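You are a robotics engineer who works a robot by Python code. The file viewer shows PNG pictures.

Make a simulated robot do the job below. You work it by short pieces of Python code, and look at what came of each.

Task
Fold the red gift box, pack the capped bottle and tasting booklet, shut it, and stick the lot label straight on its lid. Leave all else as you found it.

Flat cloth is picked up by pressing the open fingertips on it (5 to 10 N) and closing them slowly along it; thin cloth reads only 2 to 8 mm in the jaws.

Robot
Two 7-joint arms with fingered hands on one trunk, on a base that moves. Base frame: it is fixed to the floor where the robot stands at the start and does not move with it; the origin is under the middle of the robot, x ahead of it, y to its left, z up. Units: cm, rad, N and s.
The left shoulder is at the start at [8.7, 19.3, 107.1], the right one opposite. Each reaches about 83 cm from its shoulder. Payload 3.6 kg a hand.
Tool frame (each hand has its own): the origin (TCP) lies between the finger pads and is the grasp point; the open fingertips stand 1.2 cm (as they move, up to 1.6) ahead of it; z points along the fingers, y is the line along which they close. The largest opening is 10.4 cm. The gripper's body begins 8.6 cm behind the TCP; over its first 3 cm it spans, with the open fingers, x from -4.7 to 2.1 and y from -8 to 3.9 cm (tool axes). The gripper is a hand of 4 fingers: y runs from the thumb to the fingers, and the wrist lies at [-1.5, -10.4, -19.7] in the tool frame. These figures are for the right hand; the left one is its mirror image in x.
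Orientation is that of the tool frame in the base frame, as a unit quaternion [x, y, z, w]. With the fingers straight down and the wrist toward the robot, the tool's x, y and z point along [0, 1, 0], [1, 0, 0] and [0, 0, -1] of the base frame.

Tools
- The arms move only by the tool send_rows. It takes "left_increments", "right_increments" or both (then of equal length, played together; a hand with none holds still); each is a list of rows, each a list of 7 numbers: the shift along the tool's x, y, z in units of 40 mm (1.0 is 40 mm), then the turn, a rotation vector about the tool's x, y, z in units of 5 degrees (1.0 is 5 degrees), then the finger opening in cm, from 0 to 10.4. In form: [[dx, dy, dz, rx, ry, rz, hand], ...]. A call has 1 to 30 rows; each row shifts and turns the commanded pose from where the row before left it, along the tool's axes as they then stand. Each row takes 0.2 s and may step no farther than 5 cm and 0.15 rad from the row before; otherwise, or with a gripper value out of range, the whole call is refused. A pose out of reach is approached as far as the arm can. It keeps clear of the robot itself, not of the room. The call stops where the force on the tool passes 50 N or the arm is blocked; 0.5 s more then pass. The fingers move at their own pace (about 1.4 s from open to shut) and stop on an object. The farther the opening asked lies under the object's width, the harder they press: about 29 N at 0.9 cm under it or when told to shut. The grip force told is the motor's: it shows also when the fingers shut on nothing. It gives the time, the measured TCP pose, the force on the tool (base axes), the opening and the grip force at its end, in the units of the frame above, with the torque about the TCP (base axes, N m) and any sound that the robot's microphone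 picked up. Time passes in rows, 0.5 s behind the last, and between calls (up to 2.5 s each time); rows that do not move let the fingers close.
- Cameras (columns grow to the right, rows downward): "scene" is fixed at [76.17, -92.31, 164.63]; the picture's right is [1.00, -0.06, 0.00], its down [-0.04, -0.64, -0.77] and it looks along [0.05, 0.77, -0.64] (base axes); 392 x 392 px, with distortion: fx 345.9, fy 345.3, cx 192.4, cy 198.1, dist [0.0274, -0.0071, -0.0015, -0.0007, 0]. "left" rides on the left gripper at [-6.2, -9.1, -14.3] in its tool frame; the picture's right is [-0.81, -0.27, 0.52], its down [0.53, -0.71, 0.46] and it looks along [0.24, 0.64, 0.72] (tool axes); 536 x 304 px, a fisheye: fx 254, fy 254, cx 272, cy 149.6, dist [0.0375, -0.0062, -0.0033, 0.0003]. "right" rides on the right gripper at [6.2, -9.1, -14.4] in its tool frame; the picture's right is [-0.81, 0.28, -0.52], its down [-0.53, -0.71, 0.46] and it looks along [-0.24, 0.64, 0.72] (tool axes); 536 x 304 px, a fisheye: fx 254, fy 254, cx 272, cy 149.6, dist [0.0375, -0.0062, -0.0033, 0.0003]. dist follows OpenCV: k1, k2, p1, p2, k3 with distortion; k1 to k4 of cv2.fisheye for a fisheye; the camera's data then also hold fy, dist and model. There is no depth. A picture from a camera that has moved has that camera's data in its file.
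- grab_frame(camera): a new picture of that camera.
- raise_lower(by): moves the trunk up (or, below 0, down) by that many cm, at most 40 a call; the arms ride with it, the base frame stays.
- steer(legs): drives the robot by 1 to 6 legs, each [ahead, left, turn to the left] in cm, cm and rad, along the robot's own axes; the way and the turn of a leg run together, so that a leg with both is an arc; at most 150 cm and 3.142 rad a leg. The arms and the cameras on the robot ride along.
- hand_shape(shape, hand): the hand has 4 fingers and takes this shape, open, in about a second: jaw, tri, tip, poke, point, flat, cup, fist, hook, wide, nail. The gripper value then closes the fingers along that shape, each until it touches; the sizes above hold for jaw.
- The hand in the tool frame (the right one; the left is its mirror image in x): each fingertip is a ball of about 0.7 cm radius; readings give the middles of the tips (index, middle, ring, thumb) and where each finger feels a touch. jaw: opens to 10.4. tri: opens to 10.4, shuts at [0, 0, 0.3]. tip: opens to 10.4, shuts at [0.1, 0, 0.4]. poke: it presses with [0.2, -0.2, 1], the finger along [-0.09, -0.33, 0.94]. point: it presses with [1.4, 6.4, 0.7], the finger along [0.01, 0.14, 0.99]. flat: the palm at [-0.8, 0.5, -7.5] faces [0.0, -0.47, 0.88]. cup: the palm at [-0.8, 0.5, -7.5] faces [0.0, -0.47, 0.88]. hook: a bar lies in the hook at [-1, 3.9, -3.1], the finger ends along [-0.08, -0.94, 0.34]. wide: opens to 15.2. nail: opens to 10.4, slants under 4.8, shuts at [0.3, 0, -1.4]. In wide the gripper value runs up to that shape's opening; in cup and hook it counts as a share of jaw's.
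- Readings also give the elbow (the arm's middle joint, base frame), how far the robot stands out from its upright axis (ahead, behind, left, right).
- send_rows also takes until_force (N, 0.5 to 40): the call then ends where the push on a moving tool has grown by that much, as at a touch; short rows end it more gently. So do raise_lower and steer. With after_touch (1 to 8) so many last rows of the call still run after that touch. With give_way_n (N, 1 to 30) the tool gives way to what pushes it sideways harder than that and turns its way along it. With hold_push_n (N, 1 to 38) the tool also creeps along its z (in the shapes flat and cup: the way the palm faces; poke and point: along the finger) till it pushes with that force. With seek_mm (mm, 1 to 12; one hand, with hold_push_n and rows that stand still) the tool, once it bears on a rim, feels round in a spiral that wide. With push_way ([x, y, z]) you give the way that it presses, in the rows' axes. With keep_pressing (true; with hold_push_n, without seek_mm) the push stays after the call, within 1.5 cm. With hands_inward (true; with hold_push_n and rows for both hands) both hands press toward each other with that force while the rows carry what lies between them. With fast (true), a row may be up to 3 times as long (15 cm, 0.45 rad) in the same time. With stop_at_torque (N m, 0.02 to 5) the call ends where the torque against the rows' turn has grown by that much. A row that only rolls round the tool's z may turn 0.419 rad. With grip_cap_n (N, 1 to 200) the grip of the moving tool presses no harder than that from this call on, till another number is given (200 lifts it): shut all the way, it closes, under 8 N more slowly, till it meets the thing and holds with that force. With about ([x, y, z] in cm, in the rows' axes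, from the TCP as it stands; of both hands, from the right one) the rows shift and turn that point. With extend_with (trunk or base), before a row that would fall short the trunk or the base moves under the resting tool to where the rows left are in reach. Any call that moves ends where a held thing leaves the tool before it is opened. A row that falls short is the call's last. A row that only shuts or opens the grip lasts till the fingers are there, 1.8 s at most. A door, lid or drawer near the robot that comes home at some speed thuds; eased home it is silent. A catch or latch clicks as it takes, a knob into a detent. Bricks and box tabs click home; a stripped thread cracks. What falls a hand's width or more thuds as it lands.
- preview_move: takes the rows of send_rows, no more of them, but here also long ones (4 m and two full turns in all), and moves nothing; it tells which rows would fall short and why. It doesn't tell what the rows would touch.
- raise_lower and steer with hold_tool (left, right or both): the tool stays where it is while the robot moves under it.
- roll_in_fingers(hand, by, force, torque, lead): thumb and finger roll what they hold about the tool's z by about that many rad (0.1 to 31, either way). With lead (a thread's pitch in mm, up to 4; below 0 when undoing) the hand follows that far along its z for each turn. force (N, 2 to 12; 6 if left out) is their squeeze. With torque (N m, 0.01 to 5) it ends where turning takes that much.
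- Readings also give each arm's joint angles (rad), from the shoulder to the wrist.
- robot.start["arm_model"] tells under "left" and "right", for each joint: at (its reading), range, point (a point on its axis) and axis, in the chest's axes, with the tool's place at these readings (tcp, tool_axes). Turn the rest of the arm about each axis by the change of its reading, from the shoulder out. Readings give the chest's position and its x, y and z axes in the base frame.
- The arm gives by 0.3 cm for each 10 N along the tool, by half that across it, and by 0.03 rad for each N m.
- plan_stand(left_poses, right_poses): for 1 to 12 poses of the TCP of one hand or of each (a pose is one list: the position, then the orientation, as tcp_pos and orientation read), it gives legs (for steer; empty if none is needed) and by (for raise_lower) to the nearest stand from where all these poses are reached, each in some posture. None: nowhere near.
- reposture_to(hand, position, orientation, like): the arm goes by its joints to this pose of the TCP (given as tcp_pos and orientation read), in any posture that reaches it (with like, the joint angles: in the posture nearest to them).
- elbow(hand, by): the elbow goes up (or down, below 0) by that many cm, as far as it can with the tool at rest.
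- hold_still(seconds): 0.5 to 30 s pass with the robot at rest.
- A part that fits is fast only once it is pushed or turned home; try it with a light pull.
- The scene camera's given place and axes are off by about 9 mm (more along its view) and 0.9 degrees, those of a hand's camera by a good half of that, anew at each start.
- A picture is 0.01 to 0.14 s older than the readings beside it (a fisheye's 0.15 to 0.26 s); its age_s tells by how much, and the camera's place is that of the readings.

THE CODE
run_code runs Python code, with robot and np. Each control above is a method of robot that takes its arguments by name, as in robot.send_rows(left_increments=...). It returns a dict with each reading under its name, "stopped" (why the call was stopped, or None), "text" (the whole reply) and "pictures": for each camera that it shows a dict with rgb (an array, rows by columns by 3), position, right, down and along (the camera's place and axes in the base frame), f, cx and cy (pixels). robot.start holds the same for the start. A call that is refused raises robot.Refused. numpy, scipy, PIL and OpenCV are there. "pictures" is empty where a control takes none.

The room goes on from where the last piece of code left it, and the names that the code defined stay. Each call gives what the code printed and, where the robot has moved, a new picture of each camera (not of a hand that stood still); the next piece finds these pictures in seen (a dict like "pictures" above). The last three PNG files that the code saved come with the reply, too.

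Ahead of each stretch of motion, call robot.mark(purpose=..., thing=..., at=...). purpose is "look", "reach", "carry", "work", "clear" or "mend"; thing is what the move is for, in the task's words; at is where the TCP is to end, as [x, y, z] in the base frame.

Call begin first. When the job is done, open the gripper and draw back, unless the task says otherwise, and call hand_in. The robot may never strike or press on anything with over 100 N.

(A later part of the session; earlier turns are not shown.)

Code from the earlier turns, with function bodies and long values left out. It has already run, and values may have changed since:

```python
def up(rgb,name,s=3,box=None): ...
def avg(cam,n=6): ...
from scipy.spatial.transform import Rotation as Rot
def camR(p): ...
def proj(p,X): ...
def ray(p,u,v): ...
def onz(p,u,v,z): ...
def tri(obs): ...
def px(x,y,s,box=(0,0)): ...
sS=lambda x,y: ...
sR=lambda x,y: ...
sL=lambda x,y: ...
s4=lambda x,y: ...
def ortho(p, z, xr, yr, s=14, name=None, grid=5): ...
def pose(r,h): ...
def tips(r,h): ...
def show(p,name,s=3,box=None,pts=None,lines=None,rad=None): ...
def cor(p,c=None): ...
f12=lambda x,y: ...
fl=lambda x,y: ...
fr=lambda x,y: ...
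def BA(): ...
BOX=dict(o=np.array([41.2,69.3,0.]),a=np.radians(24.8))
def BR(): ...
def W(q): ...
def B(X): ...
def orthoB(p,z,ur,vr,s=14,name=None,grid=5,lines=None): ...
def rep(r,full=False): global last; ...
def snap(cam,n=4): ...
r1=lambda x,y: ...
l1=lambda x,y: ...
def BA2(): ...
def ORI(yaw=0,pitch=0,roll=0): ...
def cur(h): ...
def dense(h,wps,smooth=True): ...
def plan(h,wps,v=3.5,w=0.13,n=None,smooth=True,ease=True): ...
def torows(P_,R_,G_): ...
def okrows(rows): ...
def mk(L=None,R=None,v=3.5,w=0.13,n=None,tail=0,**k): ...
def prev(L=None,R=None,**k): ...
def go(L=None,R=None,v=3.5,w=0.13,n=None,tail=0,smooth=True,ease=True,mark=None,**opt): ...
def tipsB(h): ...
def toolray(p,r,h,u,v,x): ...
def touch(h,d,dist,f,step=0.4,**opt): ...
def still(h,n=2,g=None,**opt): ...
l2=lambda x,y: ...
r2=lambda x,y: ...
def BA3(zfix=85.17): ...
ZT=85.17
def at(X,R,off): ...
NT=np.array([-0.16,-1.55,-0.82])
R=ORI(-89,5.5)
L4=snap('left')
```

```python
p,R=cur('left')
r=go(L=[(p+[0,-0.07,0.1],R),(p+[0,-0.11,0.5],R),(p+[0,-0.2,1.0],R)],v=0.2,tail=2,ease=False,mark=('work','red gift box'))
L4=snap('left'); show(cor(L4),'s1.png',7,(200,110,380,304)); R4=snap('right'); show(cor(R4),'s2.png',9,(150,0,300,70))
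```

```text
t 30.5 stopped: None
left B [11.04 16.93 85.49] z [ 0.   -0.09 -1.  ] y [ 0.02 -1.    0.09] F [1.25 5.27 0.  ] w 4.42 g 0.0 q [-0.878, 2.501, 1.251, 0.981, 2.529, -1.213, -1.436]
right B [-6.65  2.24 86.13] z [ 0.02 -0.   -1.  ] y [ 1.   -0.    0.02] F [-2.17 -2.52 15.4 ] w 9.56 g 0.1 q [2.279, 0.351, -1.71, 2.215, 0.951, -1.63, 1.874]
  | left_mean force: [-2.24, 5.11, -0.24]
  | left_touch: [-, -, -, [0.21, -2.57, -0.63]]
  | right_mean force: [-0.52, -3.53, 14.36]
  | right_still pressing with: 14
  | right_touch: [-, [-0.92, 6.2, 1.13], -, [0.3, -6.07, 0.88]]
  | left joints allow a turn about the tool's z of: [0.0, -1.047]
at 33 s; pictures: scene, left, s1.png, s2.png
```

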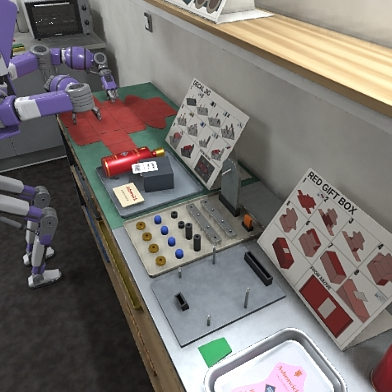

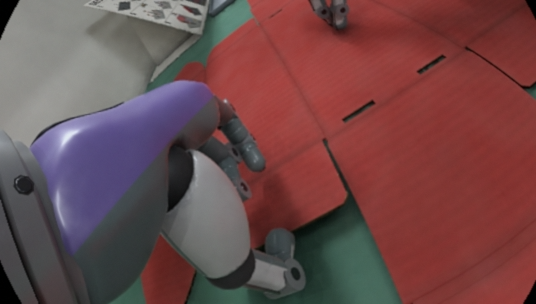

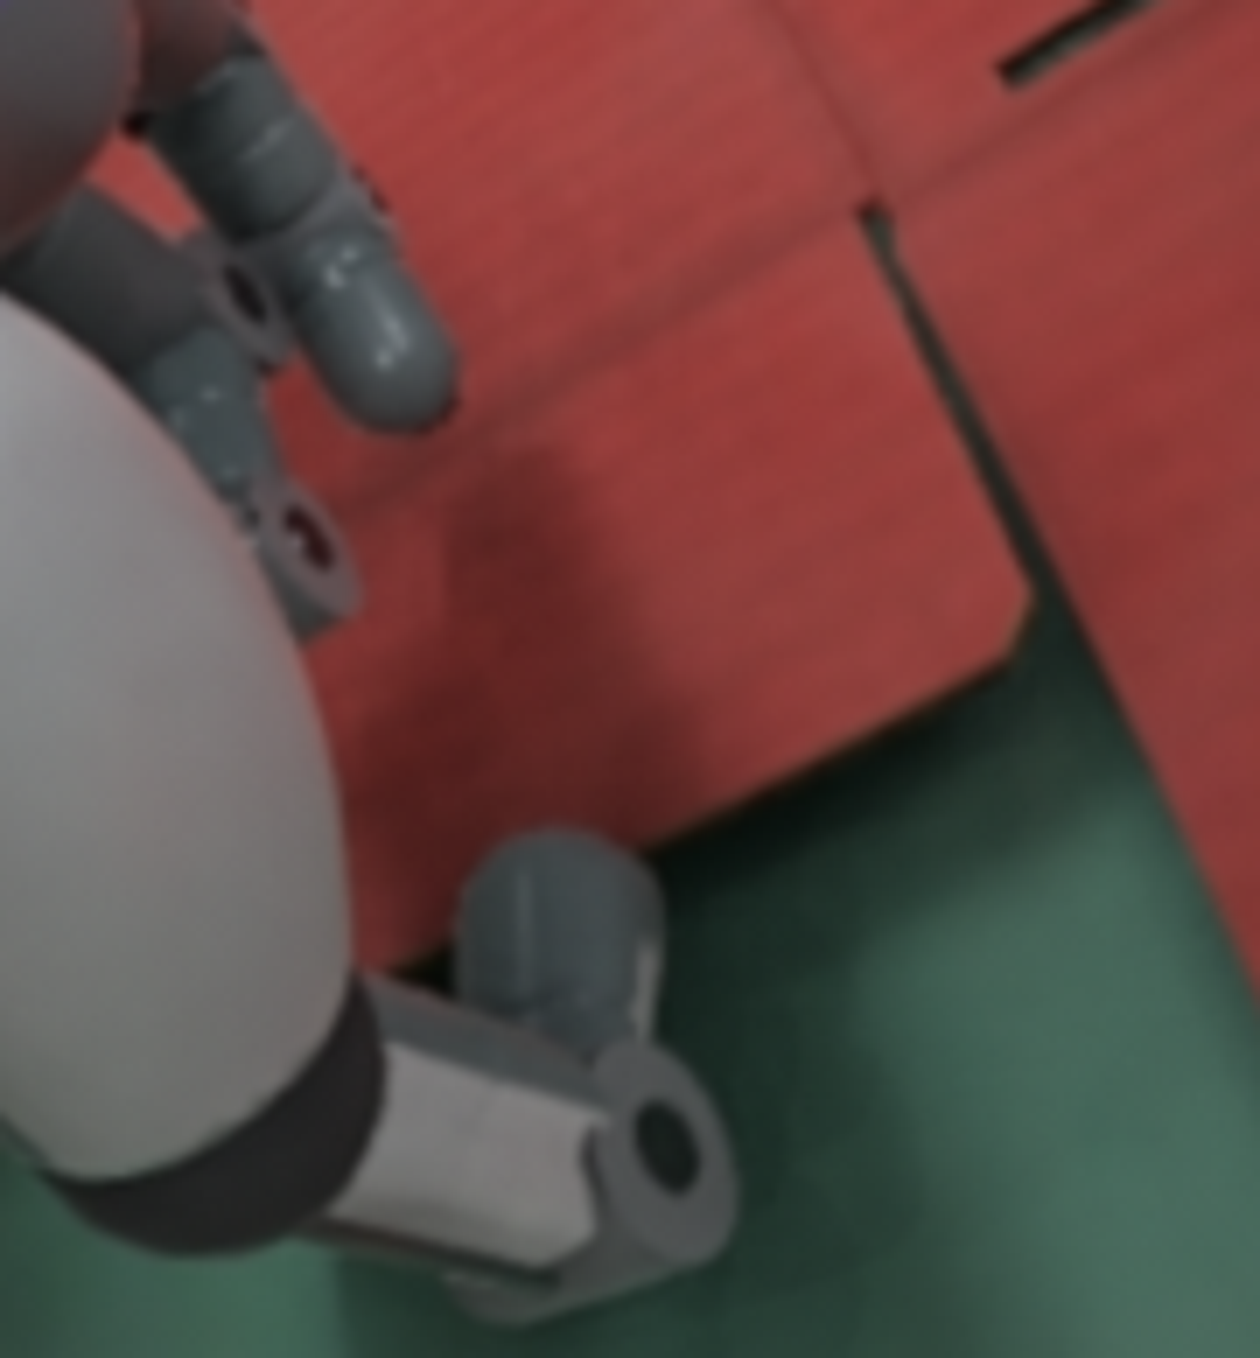

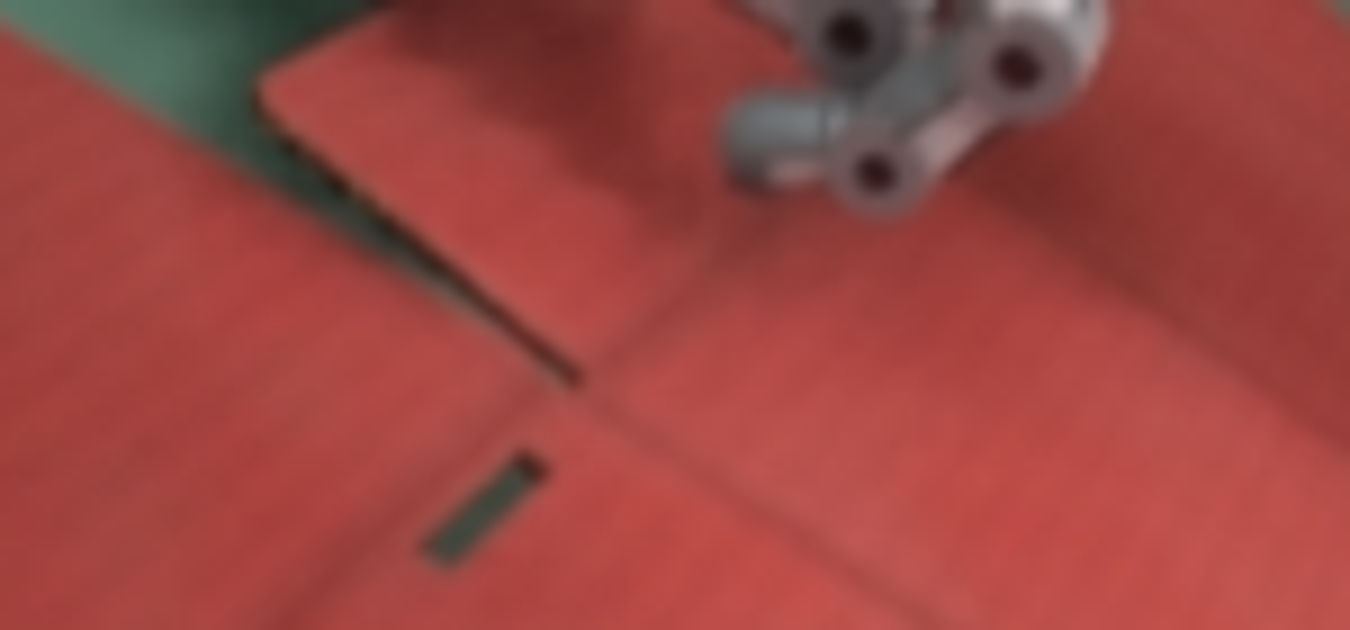

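```python
p,R=cur('left'); off=np.array([0.2,-2.6,-0.68]); c=p+R.apply(off); ctr=np.array([c[0],13.8,85.1])
r0=np.hypot(*(c-ctr)[1:]); a0=np.arctan2(c[2]-ctr[2],c[1]-ctr[1]); print(r0,np.degrees(a0))
wp=[]
for t in np.linspace(0,1,8)[1:]:
    a=a0+(np.radians(65)-a0)*t; rr=r0-0.17*t
    wp.append((at(ctr+[0,rr*np.cos(a),rr*np.sin(a)],R,off),R))
r=go(L=wp,v=0.7,tail=3,mark=('work','red gift box'))
L4=snap('left'); show(cor(L4),'s1.png',5,(180,60,440,304)); R4=snap('right'); show(cor(R4),'s2.png',9,(150,0,300,70))
```

```text
5.842383302829258 8.082765397046314
t 35.8 stopped: None
left B [11.14 13.45 90.12] z [ 0.   -0.09 -1.  ] y [ 0.02 -1.    0.09] F [0.94 1.77 2.7 ] w 4.42 g 0.1 q [-0.803, 2.536, 1.292, 1.031, 2.496, -1.222, -1.306]
right B [-6.67  2.22 86.12] z [ 0.02 -0.   -1.  ] y [ 1.   -0.    0.02] F [-2.16 -1.31 13.5 ] w 9.4 g 0.1 q [2.283, 0.351, -1.705, 2.217, 0.956, -1.63, 1.873]
  | left_mean force: [-0.14, 2.34, 2.68]
  | left_touch: [-, -, -, [0.2, -2.4, -0.74]]
  | right_mean force: [-1.41, -3.02, 13.98]
  | right_still pressing with: 14
  | right_touch: [-, [-0.81, 6.2, 1.1], -, [0.25, -6.04, 0.76]]
  | left joints allow a turn about the tool's z of: [0.0, -1.047]
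at 38 s; pictures: scene, left, s1.png, s2.png
```

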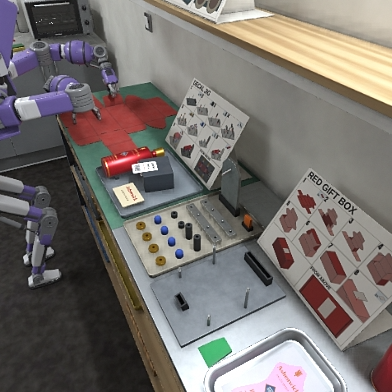

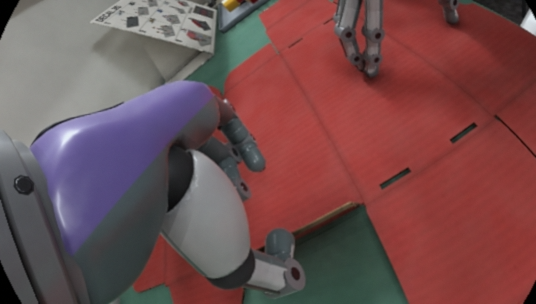

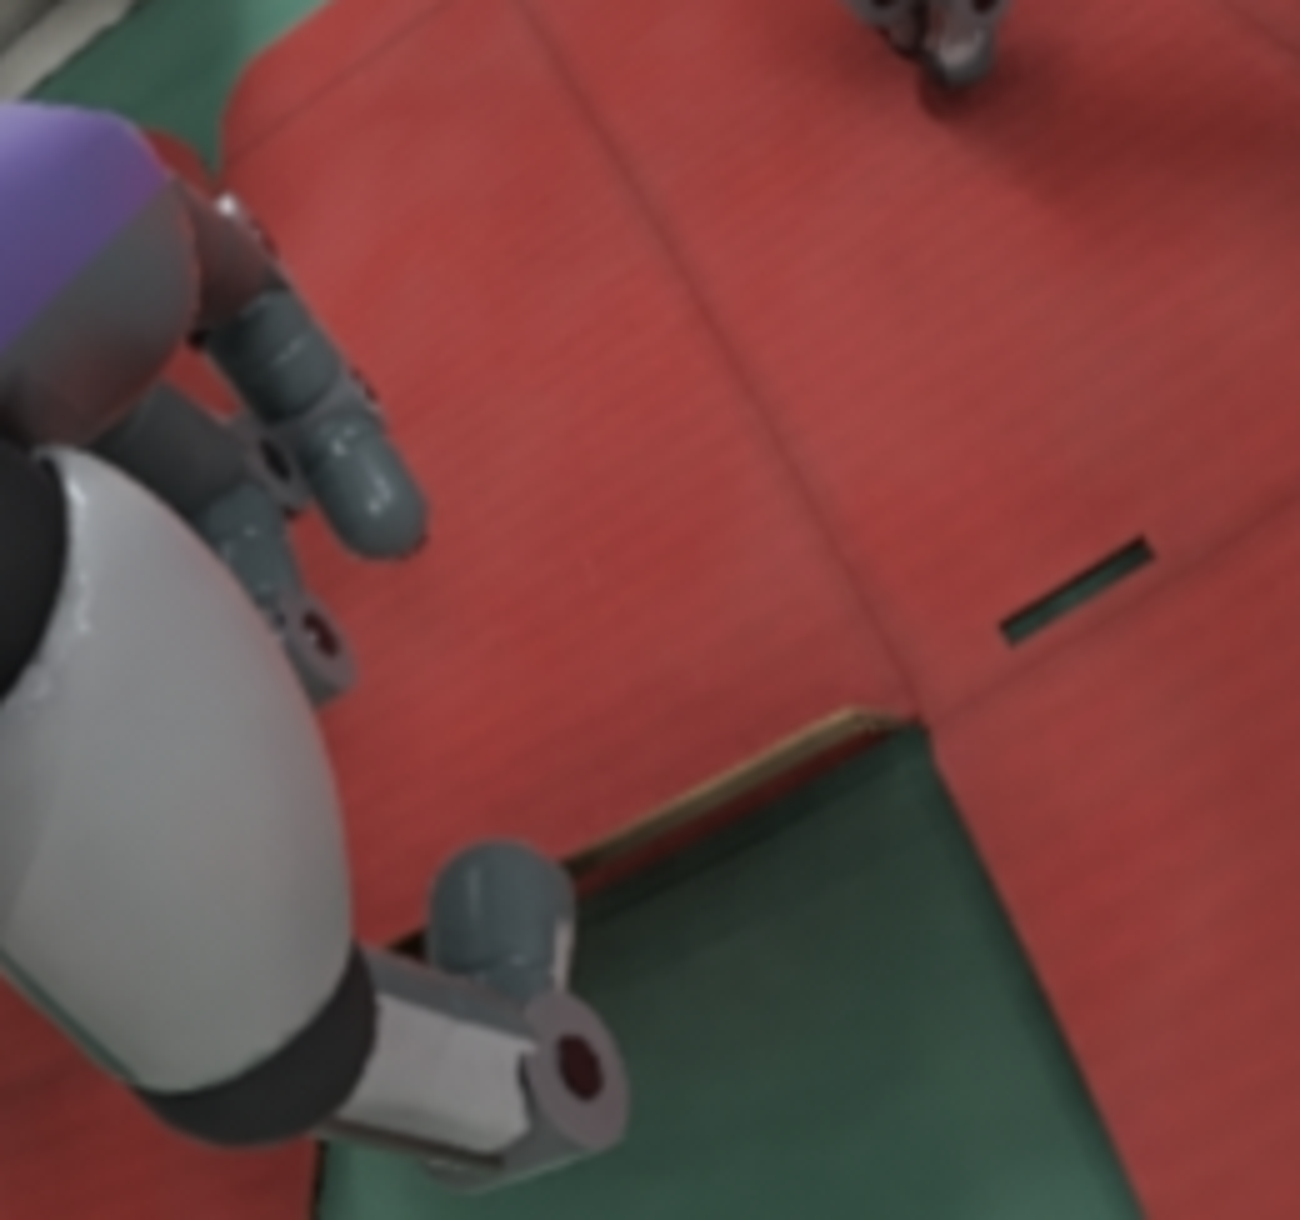

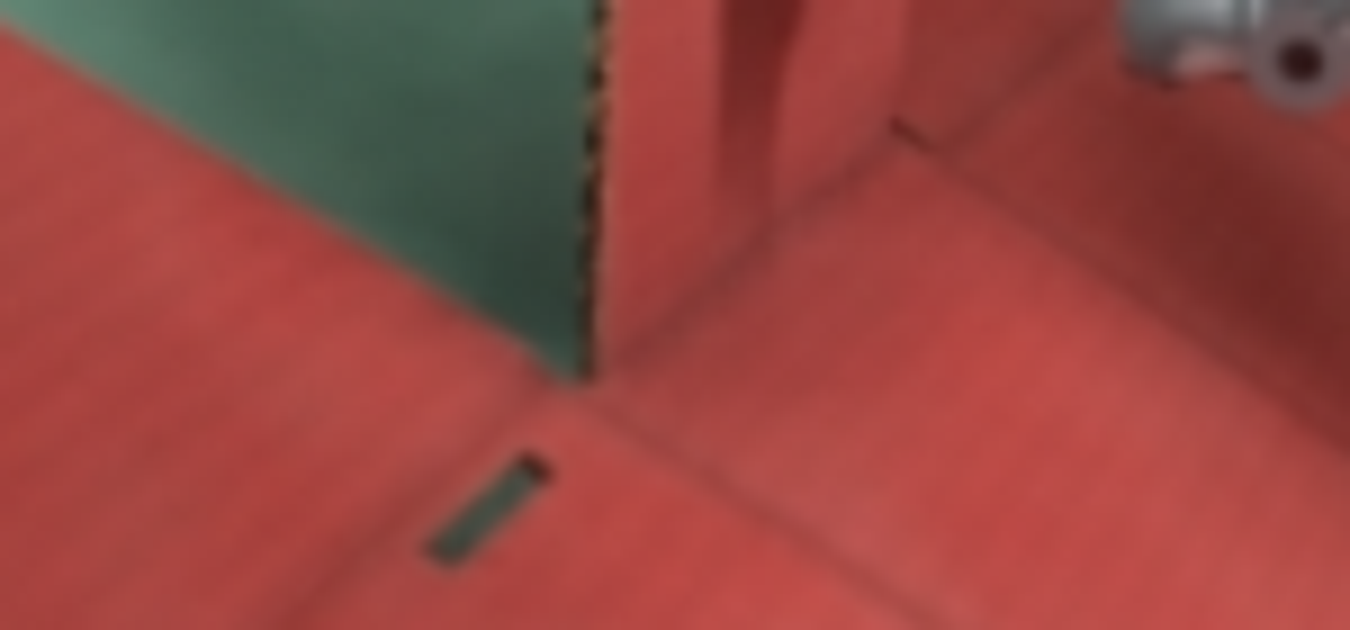

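```python
p,R=cur('left'); a=np.radians(66); er=np.array([0,np.cos(a),np.sin(a)]); et=np.array([0,np.sin(a),-np.cos(a)])
r=go(L=[(p+0.2*er+0.3*et,R),(p+0.35*er+1.3*et,R)],v=0.4,tail=2,mark=('reach','red gift box'))
L4=snap('left'); show(cor(L4),'s1.png',5,(180,60,440,304)); R4=snap('right'); show(cor(R4),'s2.png',9,(150,0,300,70),lines=[(W([6.6,13.8,85.17]),W([6.6,13.8+5.9*np.cos(np.radians(a)),85.17+5.9*np.sin(np.radians(a))])) for a in(30,40,50,60,70)])
```

```text
t 40.3 stopped: None
left B [10.95 14.75 89.57] z [ 0.  -0.1 -1. ] y [ 0.02 -1.    0.1 ] F [-0.16  0.85 -0.8 ] w 4.41 g 0.1 q [-0.812, 2.517, 1.293, 1.021, 2.498, -1.239, -1.33]
right B [-6.65  2.21 86.11] z [ 0.02 -0.   -1.  ] y [ 1.   -0.    0.02] F [-1.97 -1.62 14.3 ] w 9.33 g 0.1 q [2.283, 0.351, -1.705, 2.217, 0.955, -1.632, 1.873]
  | left_mean force: [0.17, -0.29, -0.32]
  | right_mean force: [-1.1, -2.74, 14.31]
  | right_still pressing with: 14
  | right_touch: [-, [-0.88, 6.19, 1.22], -, [0.36, -6.25, 0.74]]
  | left joints allow a turn about the tool's z of: [0.0, -1.047]
at 43 s; pictures: scene, left, s1.png, s2.png
```

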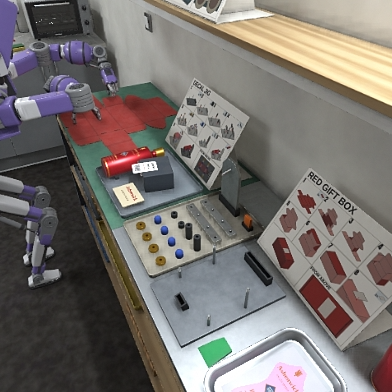

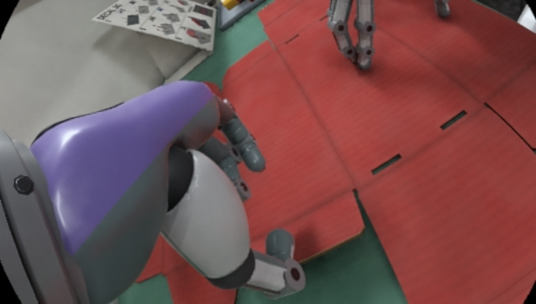

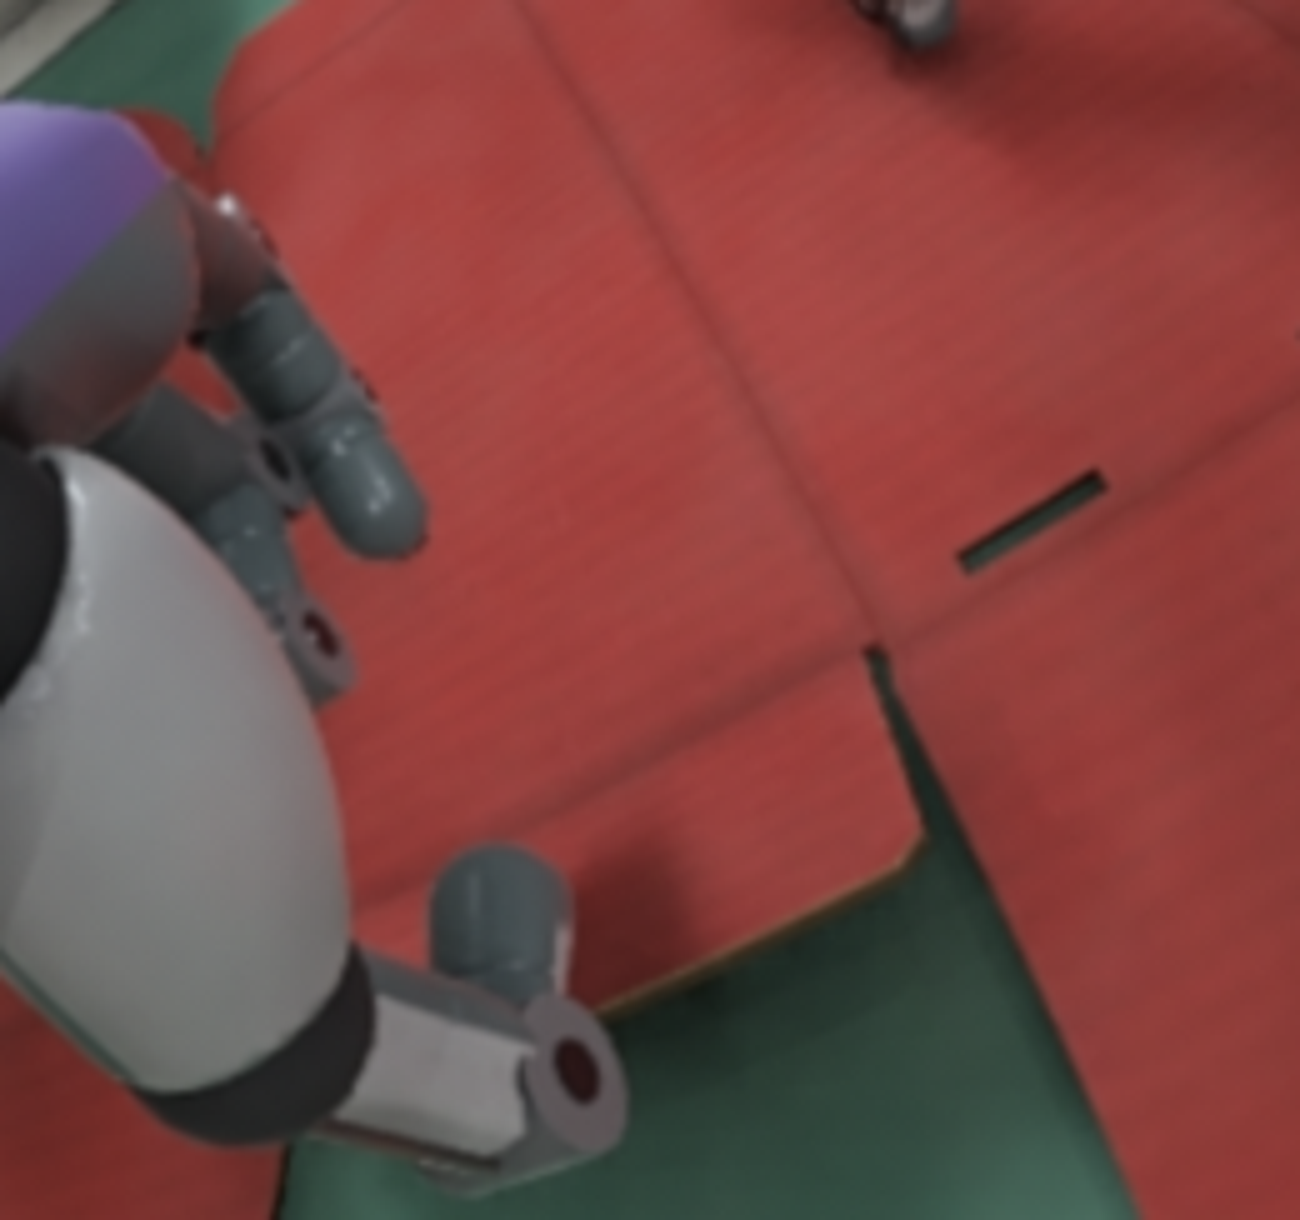

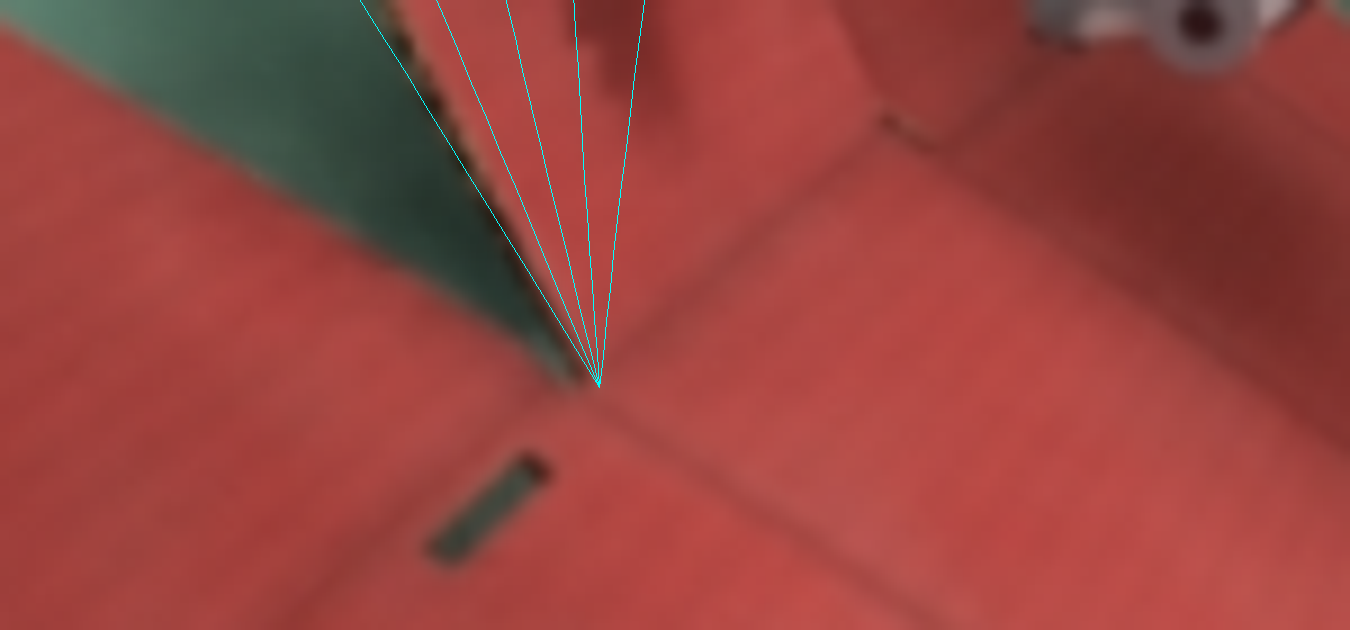

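```python
BOX0=dict(o=BOX['o'].copy(),a=BOX['a'])
p,R=cur('right')
r=go(R=[(p+[-2.6,2.7,0],R)],v=0.6,hold_push_n=7,keep_pressing=True,mark=('carry','red gift box'))
print(tipsB('right'))
L5=snap('left'); R5=snap('right')
orthoB(R5,ZT,(-22,20),(0,42),28,'s1.png',grid=1); orthoB(L5,ZT,(-22,20),(-20,30),24,'s2.png',grid=1)
```

```text
t 45.2 stopped: None
left B [11.08 14.7  89.63] z [ 0.  -0.1 -1. ] y [ 0.02 -1.    0.1 ] F [ 0.1  -0.27  0.9 ] w 4.41 g 0.1 q [-0.812, 2.517, 1.293, 1.021, 2.498, -1.239, -1.33]
right B [-9.11  4.81 86.3 ] z [ 0.02 -0.   -1.  ] y [ 1.   -0.    0.02] F [ 2.1  -1.65  6.2 ] w 9.92 g 0.0 q [2.271, 0.241, -1.681, 2.217, 0.983, -1.705, 1.957]
  | right_still pressing with: 7
  | right_touch: [-, [-0.94, 6.34, 1.12], -, -]
  | right joints allow a turn about the tool's z of: [1.222, -4.538]
[[ -3.33   5.47  86.09]
 [ -3.18   3.71  86.14]
 [ -3.19   1.98  86.38]
 [-15.08   4.79  85.98]]
at 45 s; pictures: scene, right, s1.png, s2.png
```

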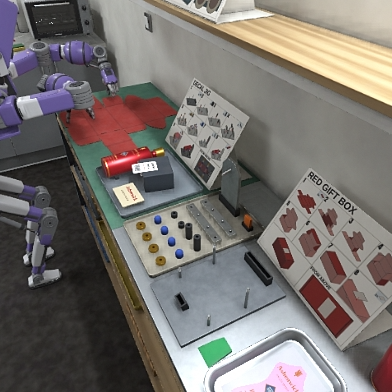

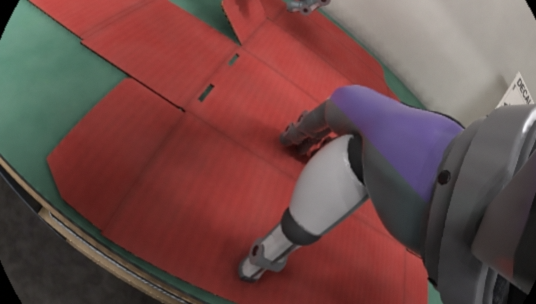

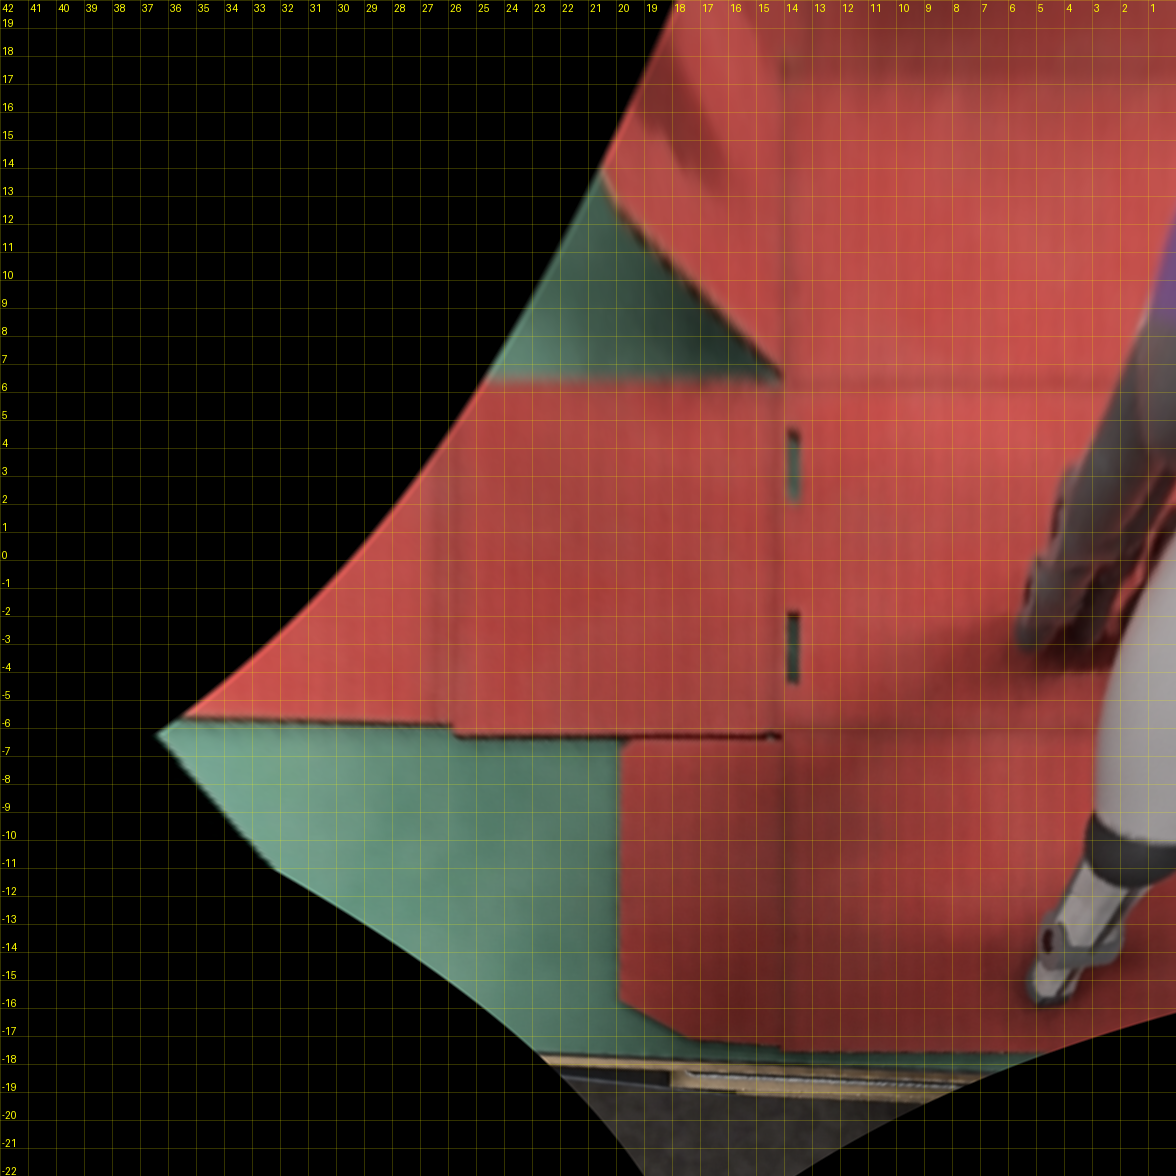

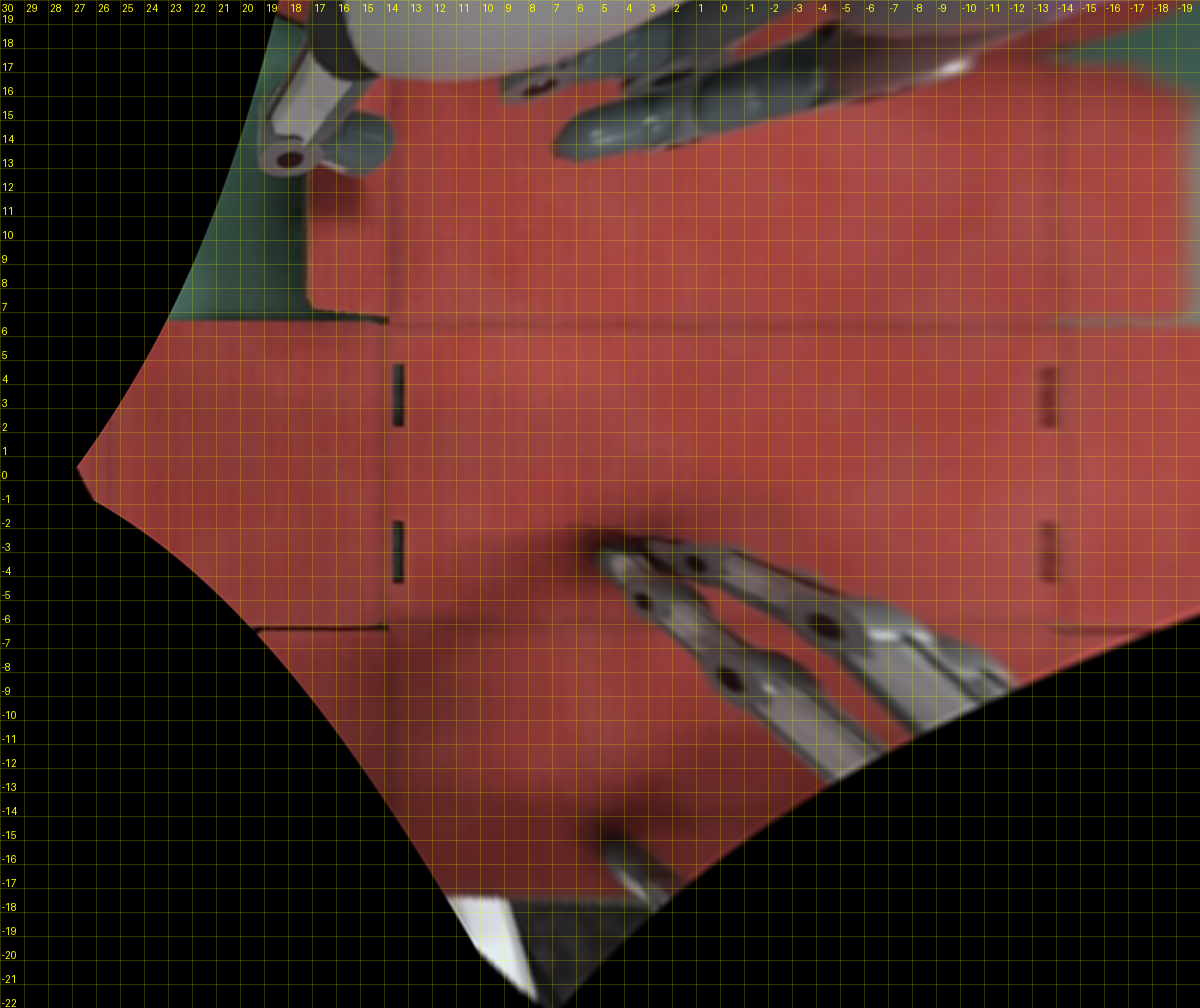

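```python
def frame(y,z):
    y=np.array(y,float);z=np.array(z,float); z/=np.linalg.norm(z); y-=z*(y@z); y/=np.linalg.norm(y)
    return Rot.from_matrix(np.array([np.cross(y,z),y,z]).T)
rad=np.radians
def earpose(th,ph,psi,r=4.2,rho=9.0):
    th,ph,psi=rad(th),rad(ph),rad(psi); w=np.array([np.cos(th),0,np.sin(th)]); n=np.array([-np.sin(th),0,np.cos(th)]); v=np.array([0,1.,0])
    e=np.cos(ph)*v+np.sin(ph)*n; m=-np.sin(ph)*v+np.cos(ph)*n
    return np.array([6.2,13.8,85.1])+rho*w+r*e, frame(m,-np.cos(psi)*e+np.sin(psi)*w)
TH=lambda g:np.array([-0.15,-(g/2+0.8),-1.5])
PN=np.array([-0.2,0,-1.4])
X,Re=earpose(0,58,25); Ra=earpose(0,66,22)[1]
wl=[(at([12.5,20.4,90.2],ORI(-85,12),TH(4.4)),ORI(-85,12),4.4),(at([14.8,20.4,87.6],Ra,TH(4.4)),Ra,4.4),(at([15.2,18.2,87.55],Ra,TH(4.0)),Ra,4.0),(at(X-0.8*Re.apply([0,1,0]),Re,TH(1.0)),Re,1.0)]
lift=[]
for t in np.linspace(0,1,7):
    X_,R_=earpose(95*t,58,25-62*t); lift.append((at(X_,R_,PN),R_,0))
prev(L=wl+lift)
```

```text
16 rows: every row is in reach
left fingertips at the last pose, as now bent (base frame): [[35.3, 81.6, 93.7], [33.4, 85.1, 96.5], [33.6, 85.4, 98.4], [35.9, 87.6, 94.1]]
at 45 s; pictures: scene
```

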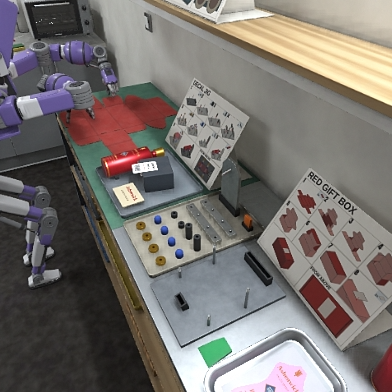

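```python
wl=[(at([12.5,20.4,90.2],ORI(-85,12),TH(4.4)),ORI(-85,12),4.4),(at([14.8,20.4,87.3],Ra,TH(4.4)),Ra,4.4),(at([15.2,18.2,87.3],Ra,TH(4.0)),Ra,4.0),(at(X-0.8*Re.apply([0,1,0]),Re,TH(1.5)),Re,1.5)]
r=go(L=wl,R=[([-8,4.5,87.0],ORI()),([-4.5,3.2,87.0],ORI()),([-3.5,3,86.45],ORI())],v=1.3,w=0.08,mark=('reach','red gift box'))
robot.mark(purpose='work',thing='red gift box',at=list(W([-3.5,3,86.2])))
still('right',4,hold_push_n=13,keep_pressing=True)
r=go(L=[(at(X,Re,PN),Re,0)],n=3,tail=2,grip_cap_n=12,mark=('reach','red gift box'))
print(last['left_fingertips'],tipsB('left'))
L5=snap('left'); show(cor(L5),'s1.png',5,(150,60,410,304))
```

```text
t 48.3 stopped: None
left B [16.01 14.69 87.88] z [ 0.42 -0.48 -0.77] y [-0.   -0.85  0.53] F [ 0.47  0.77 -1.  ] w 2.05 g 28.0 q [-1.176, 2.337, 1.637, 1.114, 2.775, -0.887, -1.887]
right B [-3.71  3.17 86.48] z [-0.  0. -1.] y [ 1.  0. -0.] F [-3.19  0.5   8.7 ] w 10.37 g 0.0 q [2.264, 0.34, -1.682, 2.084, 0.974, -1.571, 1.763]
  | left_touch: [-, [0.85, -0.29, -2.87], -, [0.1, -0.8, -1.17]]
  | right_touch: [-, [-0.99, 6.17, 1.13], -, -]
  | left joints allow a turn about the tool's z of: [0.524, -0.175]
  | right joints allow a turn about the tool's z of: [1.571, -4.189]
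t 49.6 stopped: None
left B [15.96 14.75 87.9 ] z [ 0.42 -0.48 -0.77] y [-0.   -0.85  0.53] F [-0.43  1.2  -1.  ] w 1.47 g 0.1 q [-1.175, 2.334, 1.637, 1.117, 2.775, -0.887, -1.883]
right B [-3.58  3.14 86.3 ] z [ 0.01 -0.   -1.  ] y [ 1.   -0.    0.01] F [-2.24 -1.49 13.1 ] w 10.36 g 0.0 q [2.26, 0.337, -1.688, 2.086, 0.958, -1.576, 1.773]
  | left_mean force: [-0.3, 1.46, 0.05]
  | left_touch: [-, -, -, [-0.3, -0.96, -1.49]]
  | right_mean force: [-1.34, -1.51, 11.03]
  | right_still pressing with: 13
  | right_touch: [-, [-1.02, 6.51, 1.01], -, -]
  | right joints allow a turn about the tool's z of: [1.571, -4.189]
t 51.1 stopped: None
left B [15.92 15.41 87.76] z [ 0.42 -0.48 -0.77] y [-0.   -0.85  0.53] F [-0.65  0.74  0.8 ] w 0.38 g 12.3 q [-1.162, 2.33, 1.602, 1.1, 2.815, -0.899, -1.916]
right B [-3.47  3.01 86.34] z [ 0.02 -0.   -1.  ] y [ 1.   -0.    0.02] F [ 1.96 -1.47 12.5 ] w 10.36 g 0.0 q [2.26, 0.337, -1.689, 2.084, 0.951, -1.578, 1.775]
  | left_mean force: [-1.17, 0.44, 0.67]
  | left_touch: [[-0.05, 0.09, -1.13], -, -, [-0.19, -0.22, -1.49]]
  | right_mean force: [2.34, -1.49, 13.25]
  | right_still pressing with: 13
  | right_touch: [-, [-1.04, 6.29, 1.08], -, -]
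  | left joints allow a turn about the tool's z of: [0.524, 0.0]
[[-0.41, 0.72, -1.58], [0.73, -0.29, -5.75], [2.55, -0.46, -6.52], [-0.3, -0.74, -1.67]] [[14.89 15.47 89.21]
 [14.17 18.6  92.28]
 [15.5  19.52 93.43]
 [14.95 16.78 88.54]]
at 51 s; pictures: scene, right, left, s1.png
```

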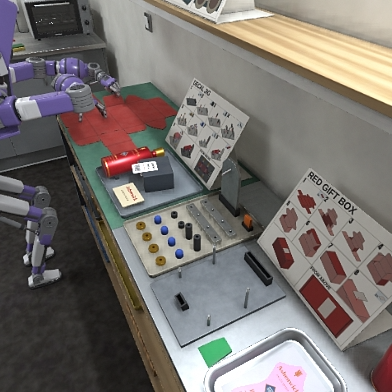

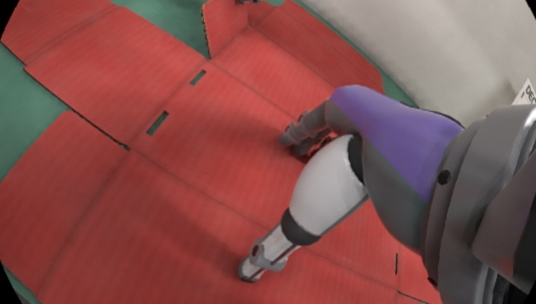

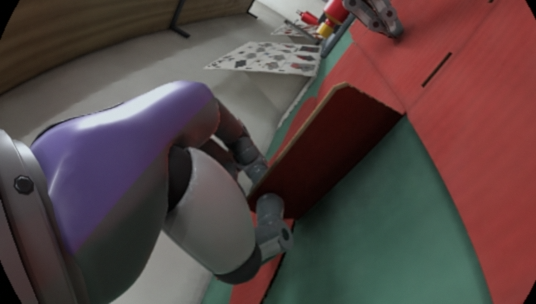

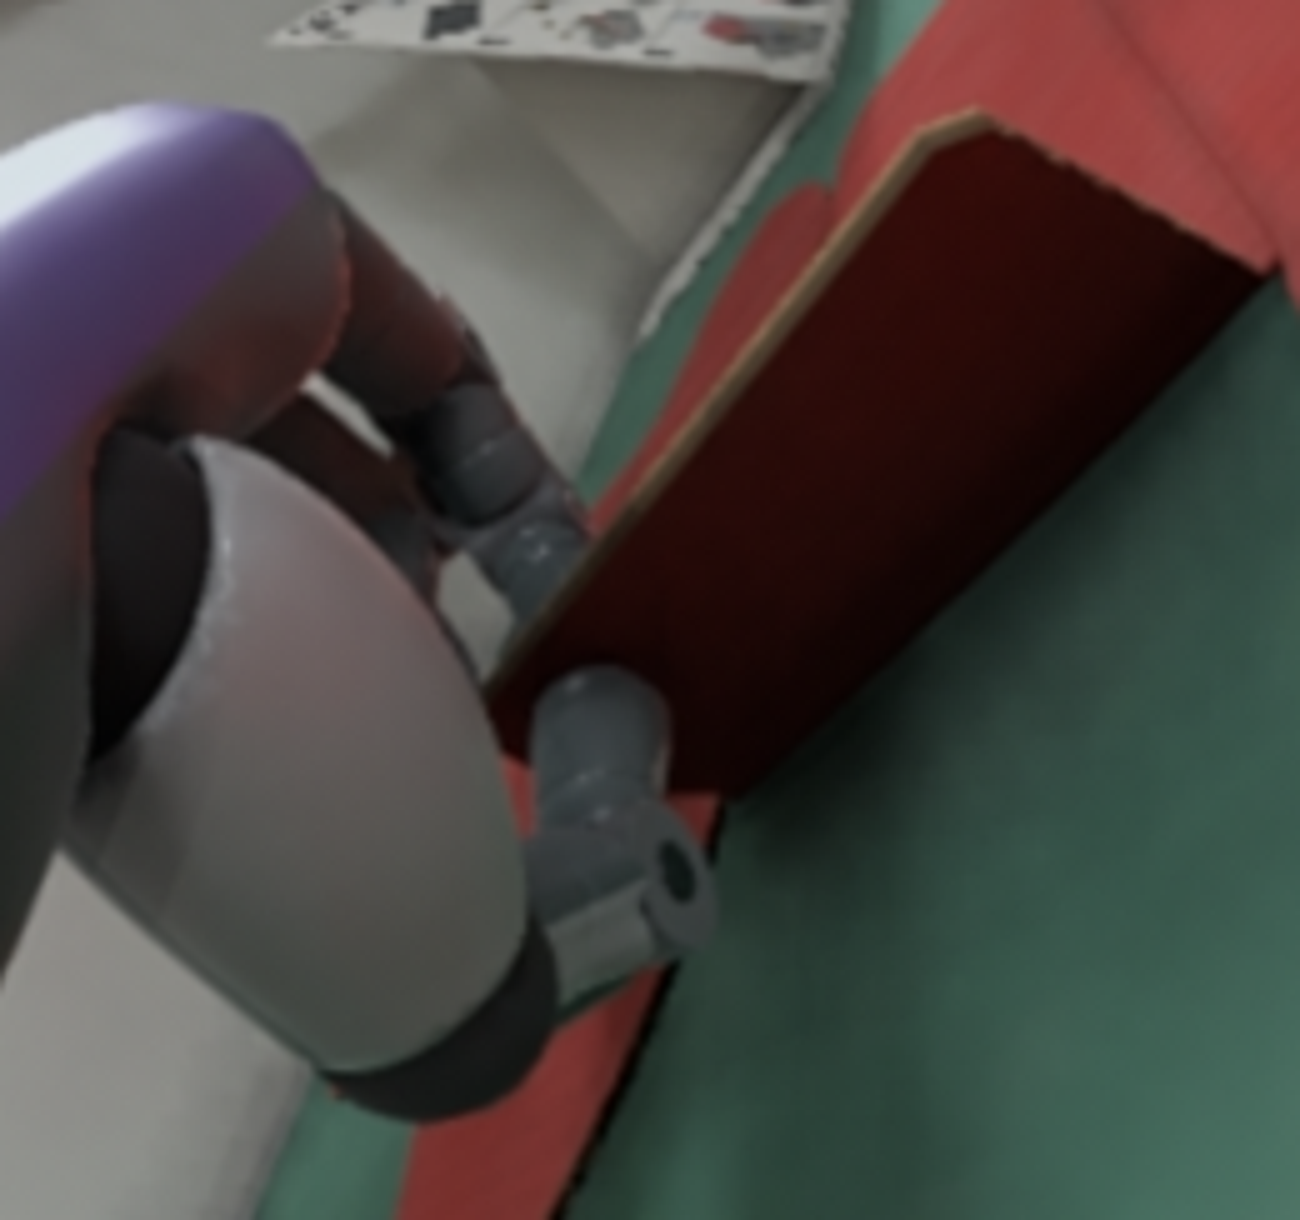

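```python
PN=np.array([-0.35,0,-1.62])
lift=[]
for t in np.linspace(0,1,9)[1:]:
    X_,R_=earpose(93*t,58,25-60*t,r=4.43,rho=8.72); lift.append((at(X_,R_,PN),R_,0))
prev(L=lift,v=1.0,w=0.07)
r=go(L=lift,v=1.0,w=0.07,tail=2,mark=('work','red gift box'))
print(tipsB('left'))
S2=snap('scene'); show(cor(S2),'s1.png',6,(20,20,220,190))
```

```text
17 rows: every row is in reach
left fingertips at the last pose, as now bent (base frame): [[35.6, 83.9, 93.5], [32.9, 85.1, 96.8], [33.2, 85.3, 98.6], [35.9, 85.4, 93.6]]
t 55.1 stopped: None
left B [ 3.24 15.27 93.52] z [ 0.73 -0.43 -0.53] y [-0.52 -0.85 -0.03] F [1.76 1.16 5.  ] w 0.14 g 12.3 q [-0.925, 1.901, 1.477, 1.902, 2.466, -0.702, -2.286]
right B [-3.92  3.44 86.29] z [ 0.01  0.   -1.  ] y [1.   0.01 0.01] F [-4.71  2.21 12.4 ] w 10.32 g 0.0 q [2.262, 0.339, -1.684, 2.089, 0.962, -1.573, 1.768]
  | left_mean force: [0.41, 2.55, 5.35]
  | left_touch: [[-0.77, 0.18, -0.98], -, -, [0.03, -0.18, -1.06]]
  | right_mean force: [-4.52, -0.45, 12.96]
  | right_still pressing with: 13
  | right_touch: [-, [-0.92, 6.09, 1.09], -, -]
  | left joints allow a turn about the tool's z of: [3.665, -0.524]
[[ 1.53 15.48 93.72]
 [-0.53 17.68 97.27]
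 [-0.25 17.74 99.2 ]
 [ 2.27 16.71 94.18]]
at 55 s; pictures: scene, right, left, s1.png
```

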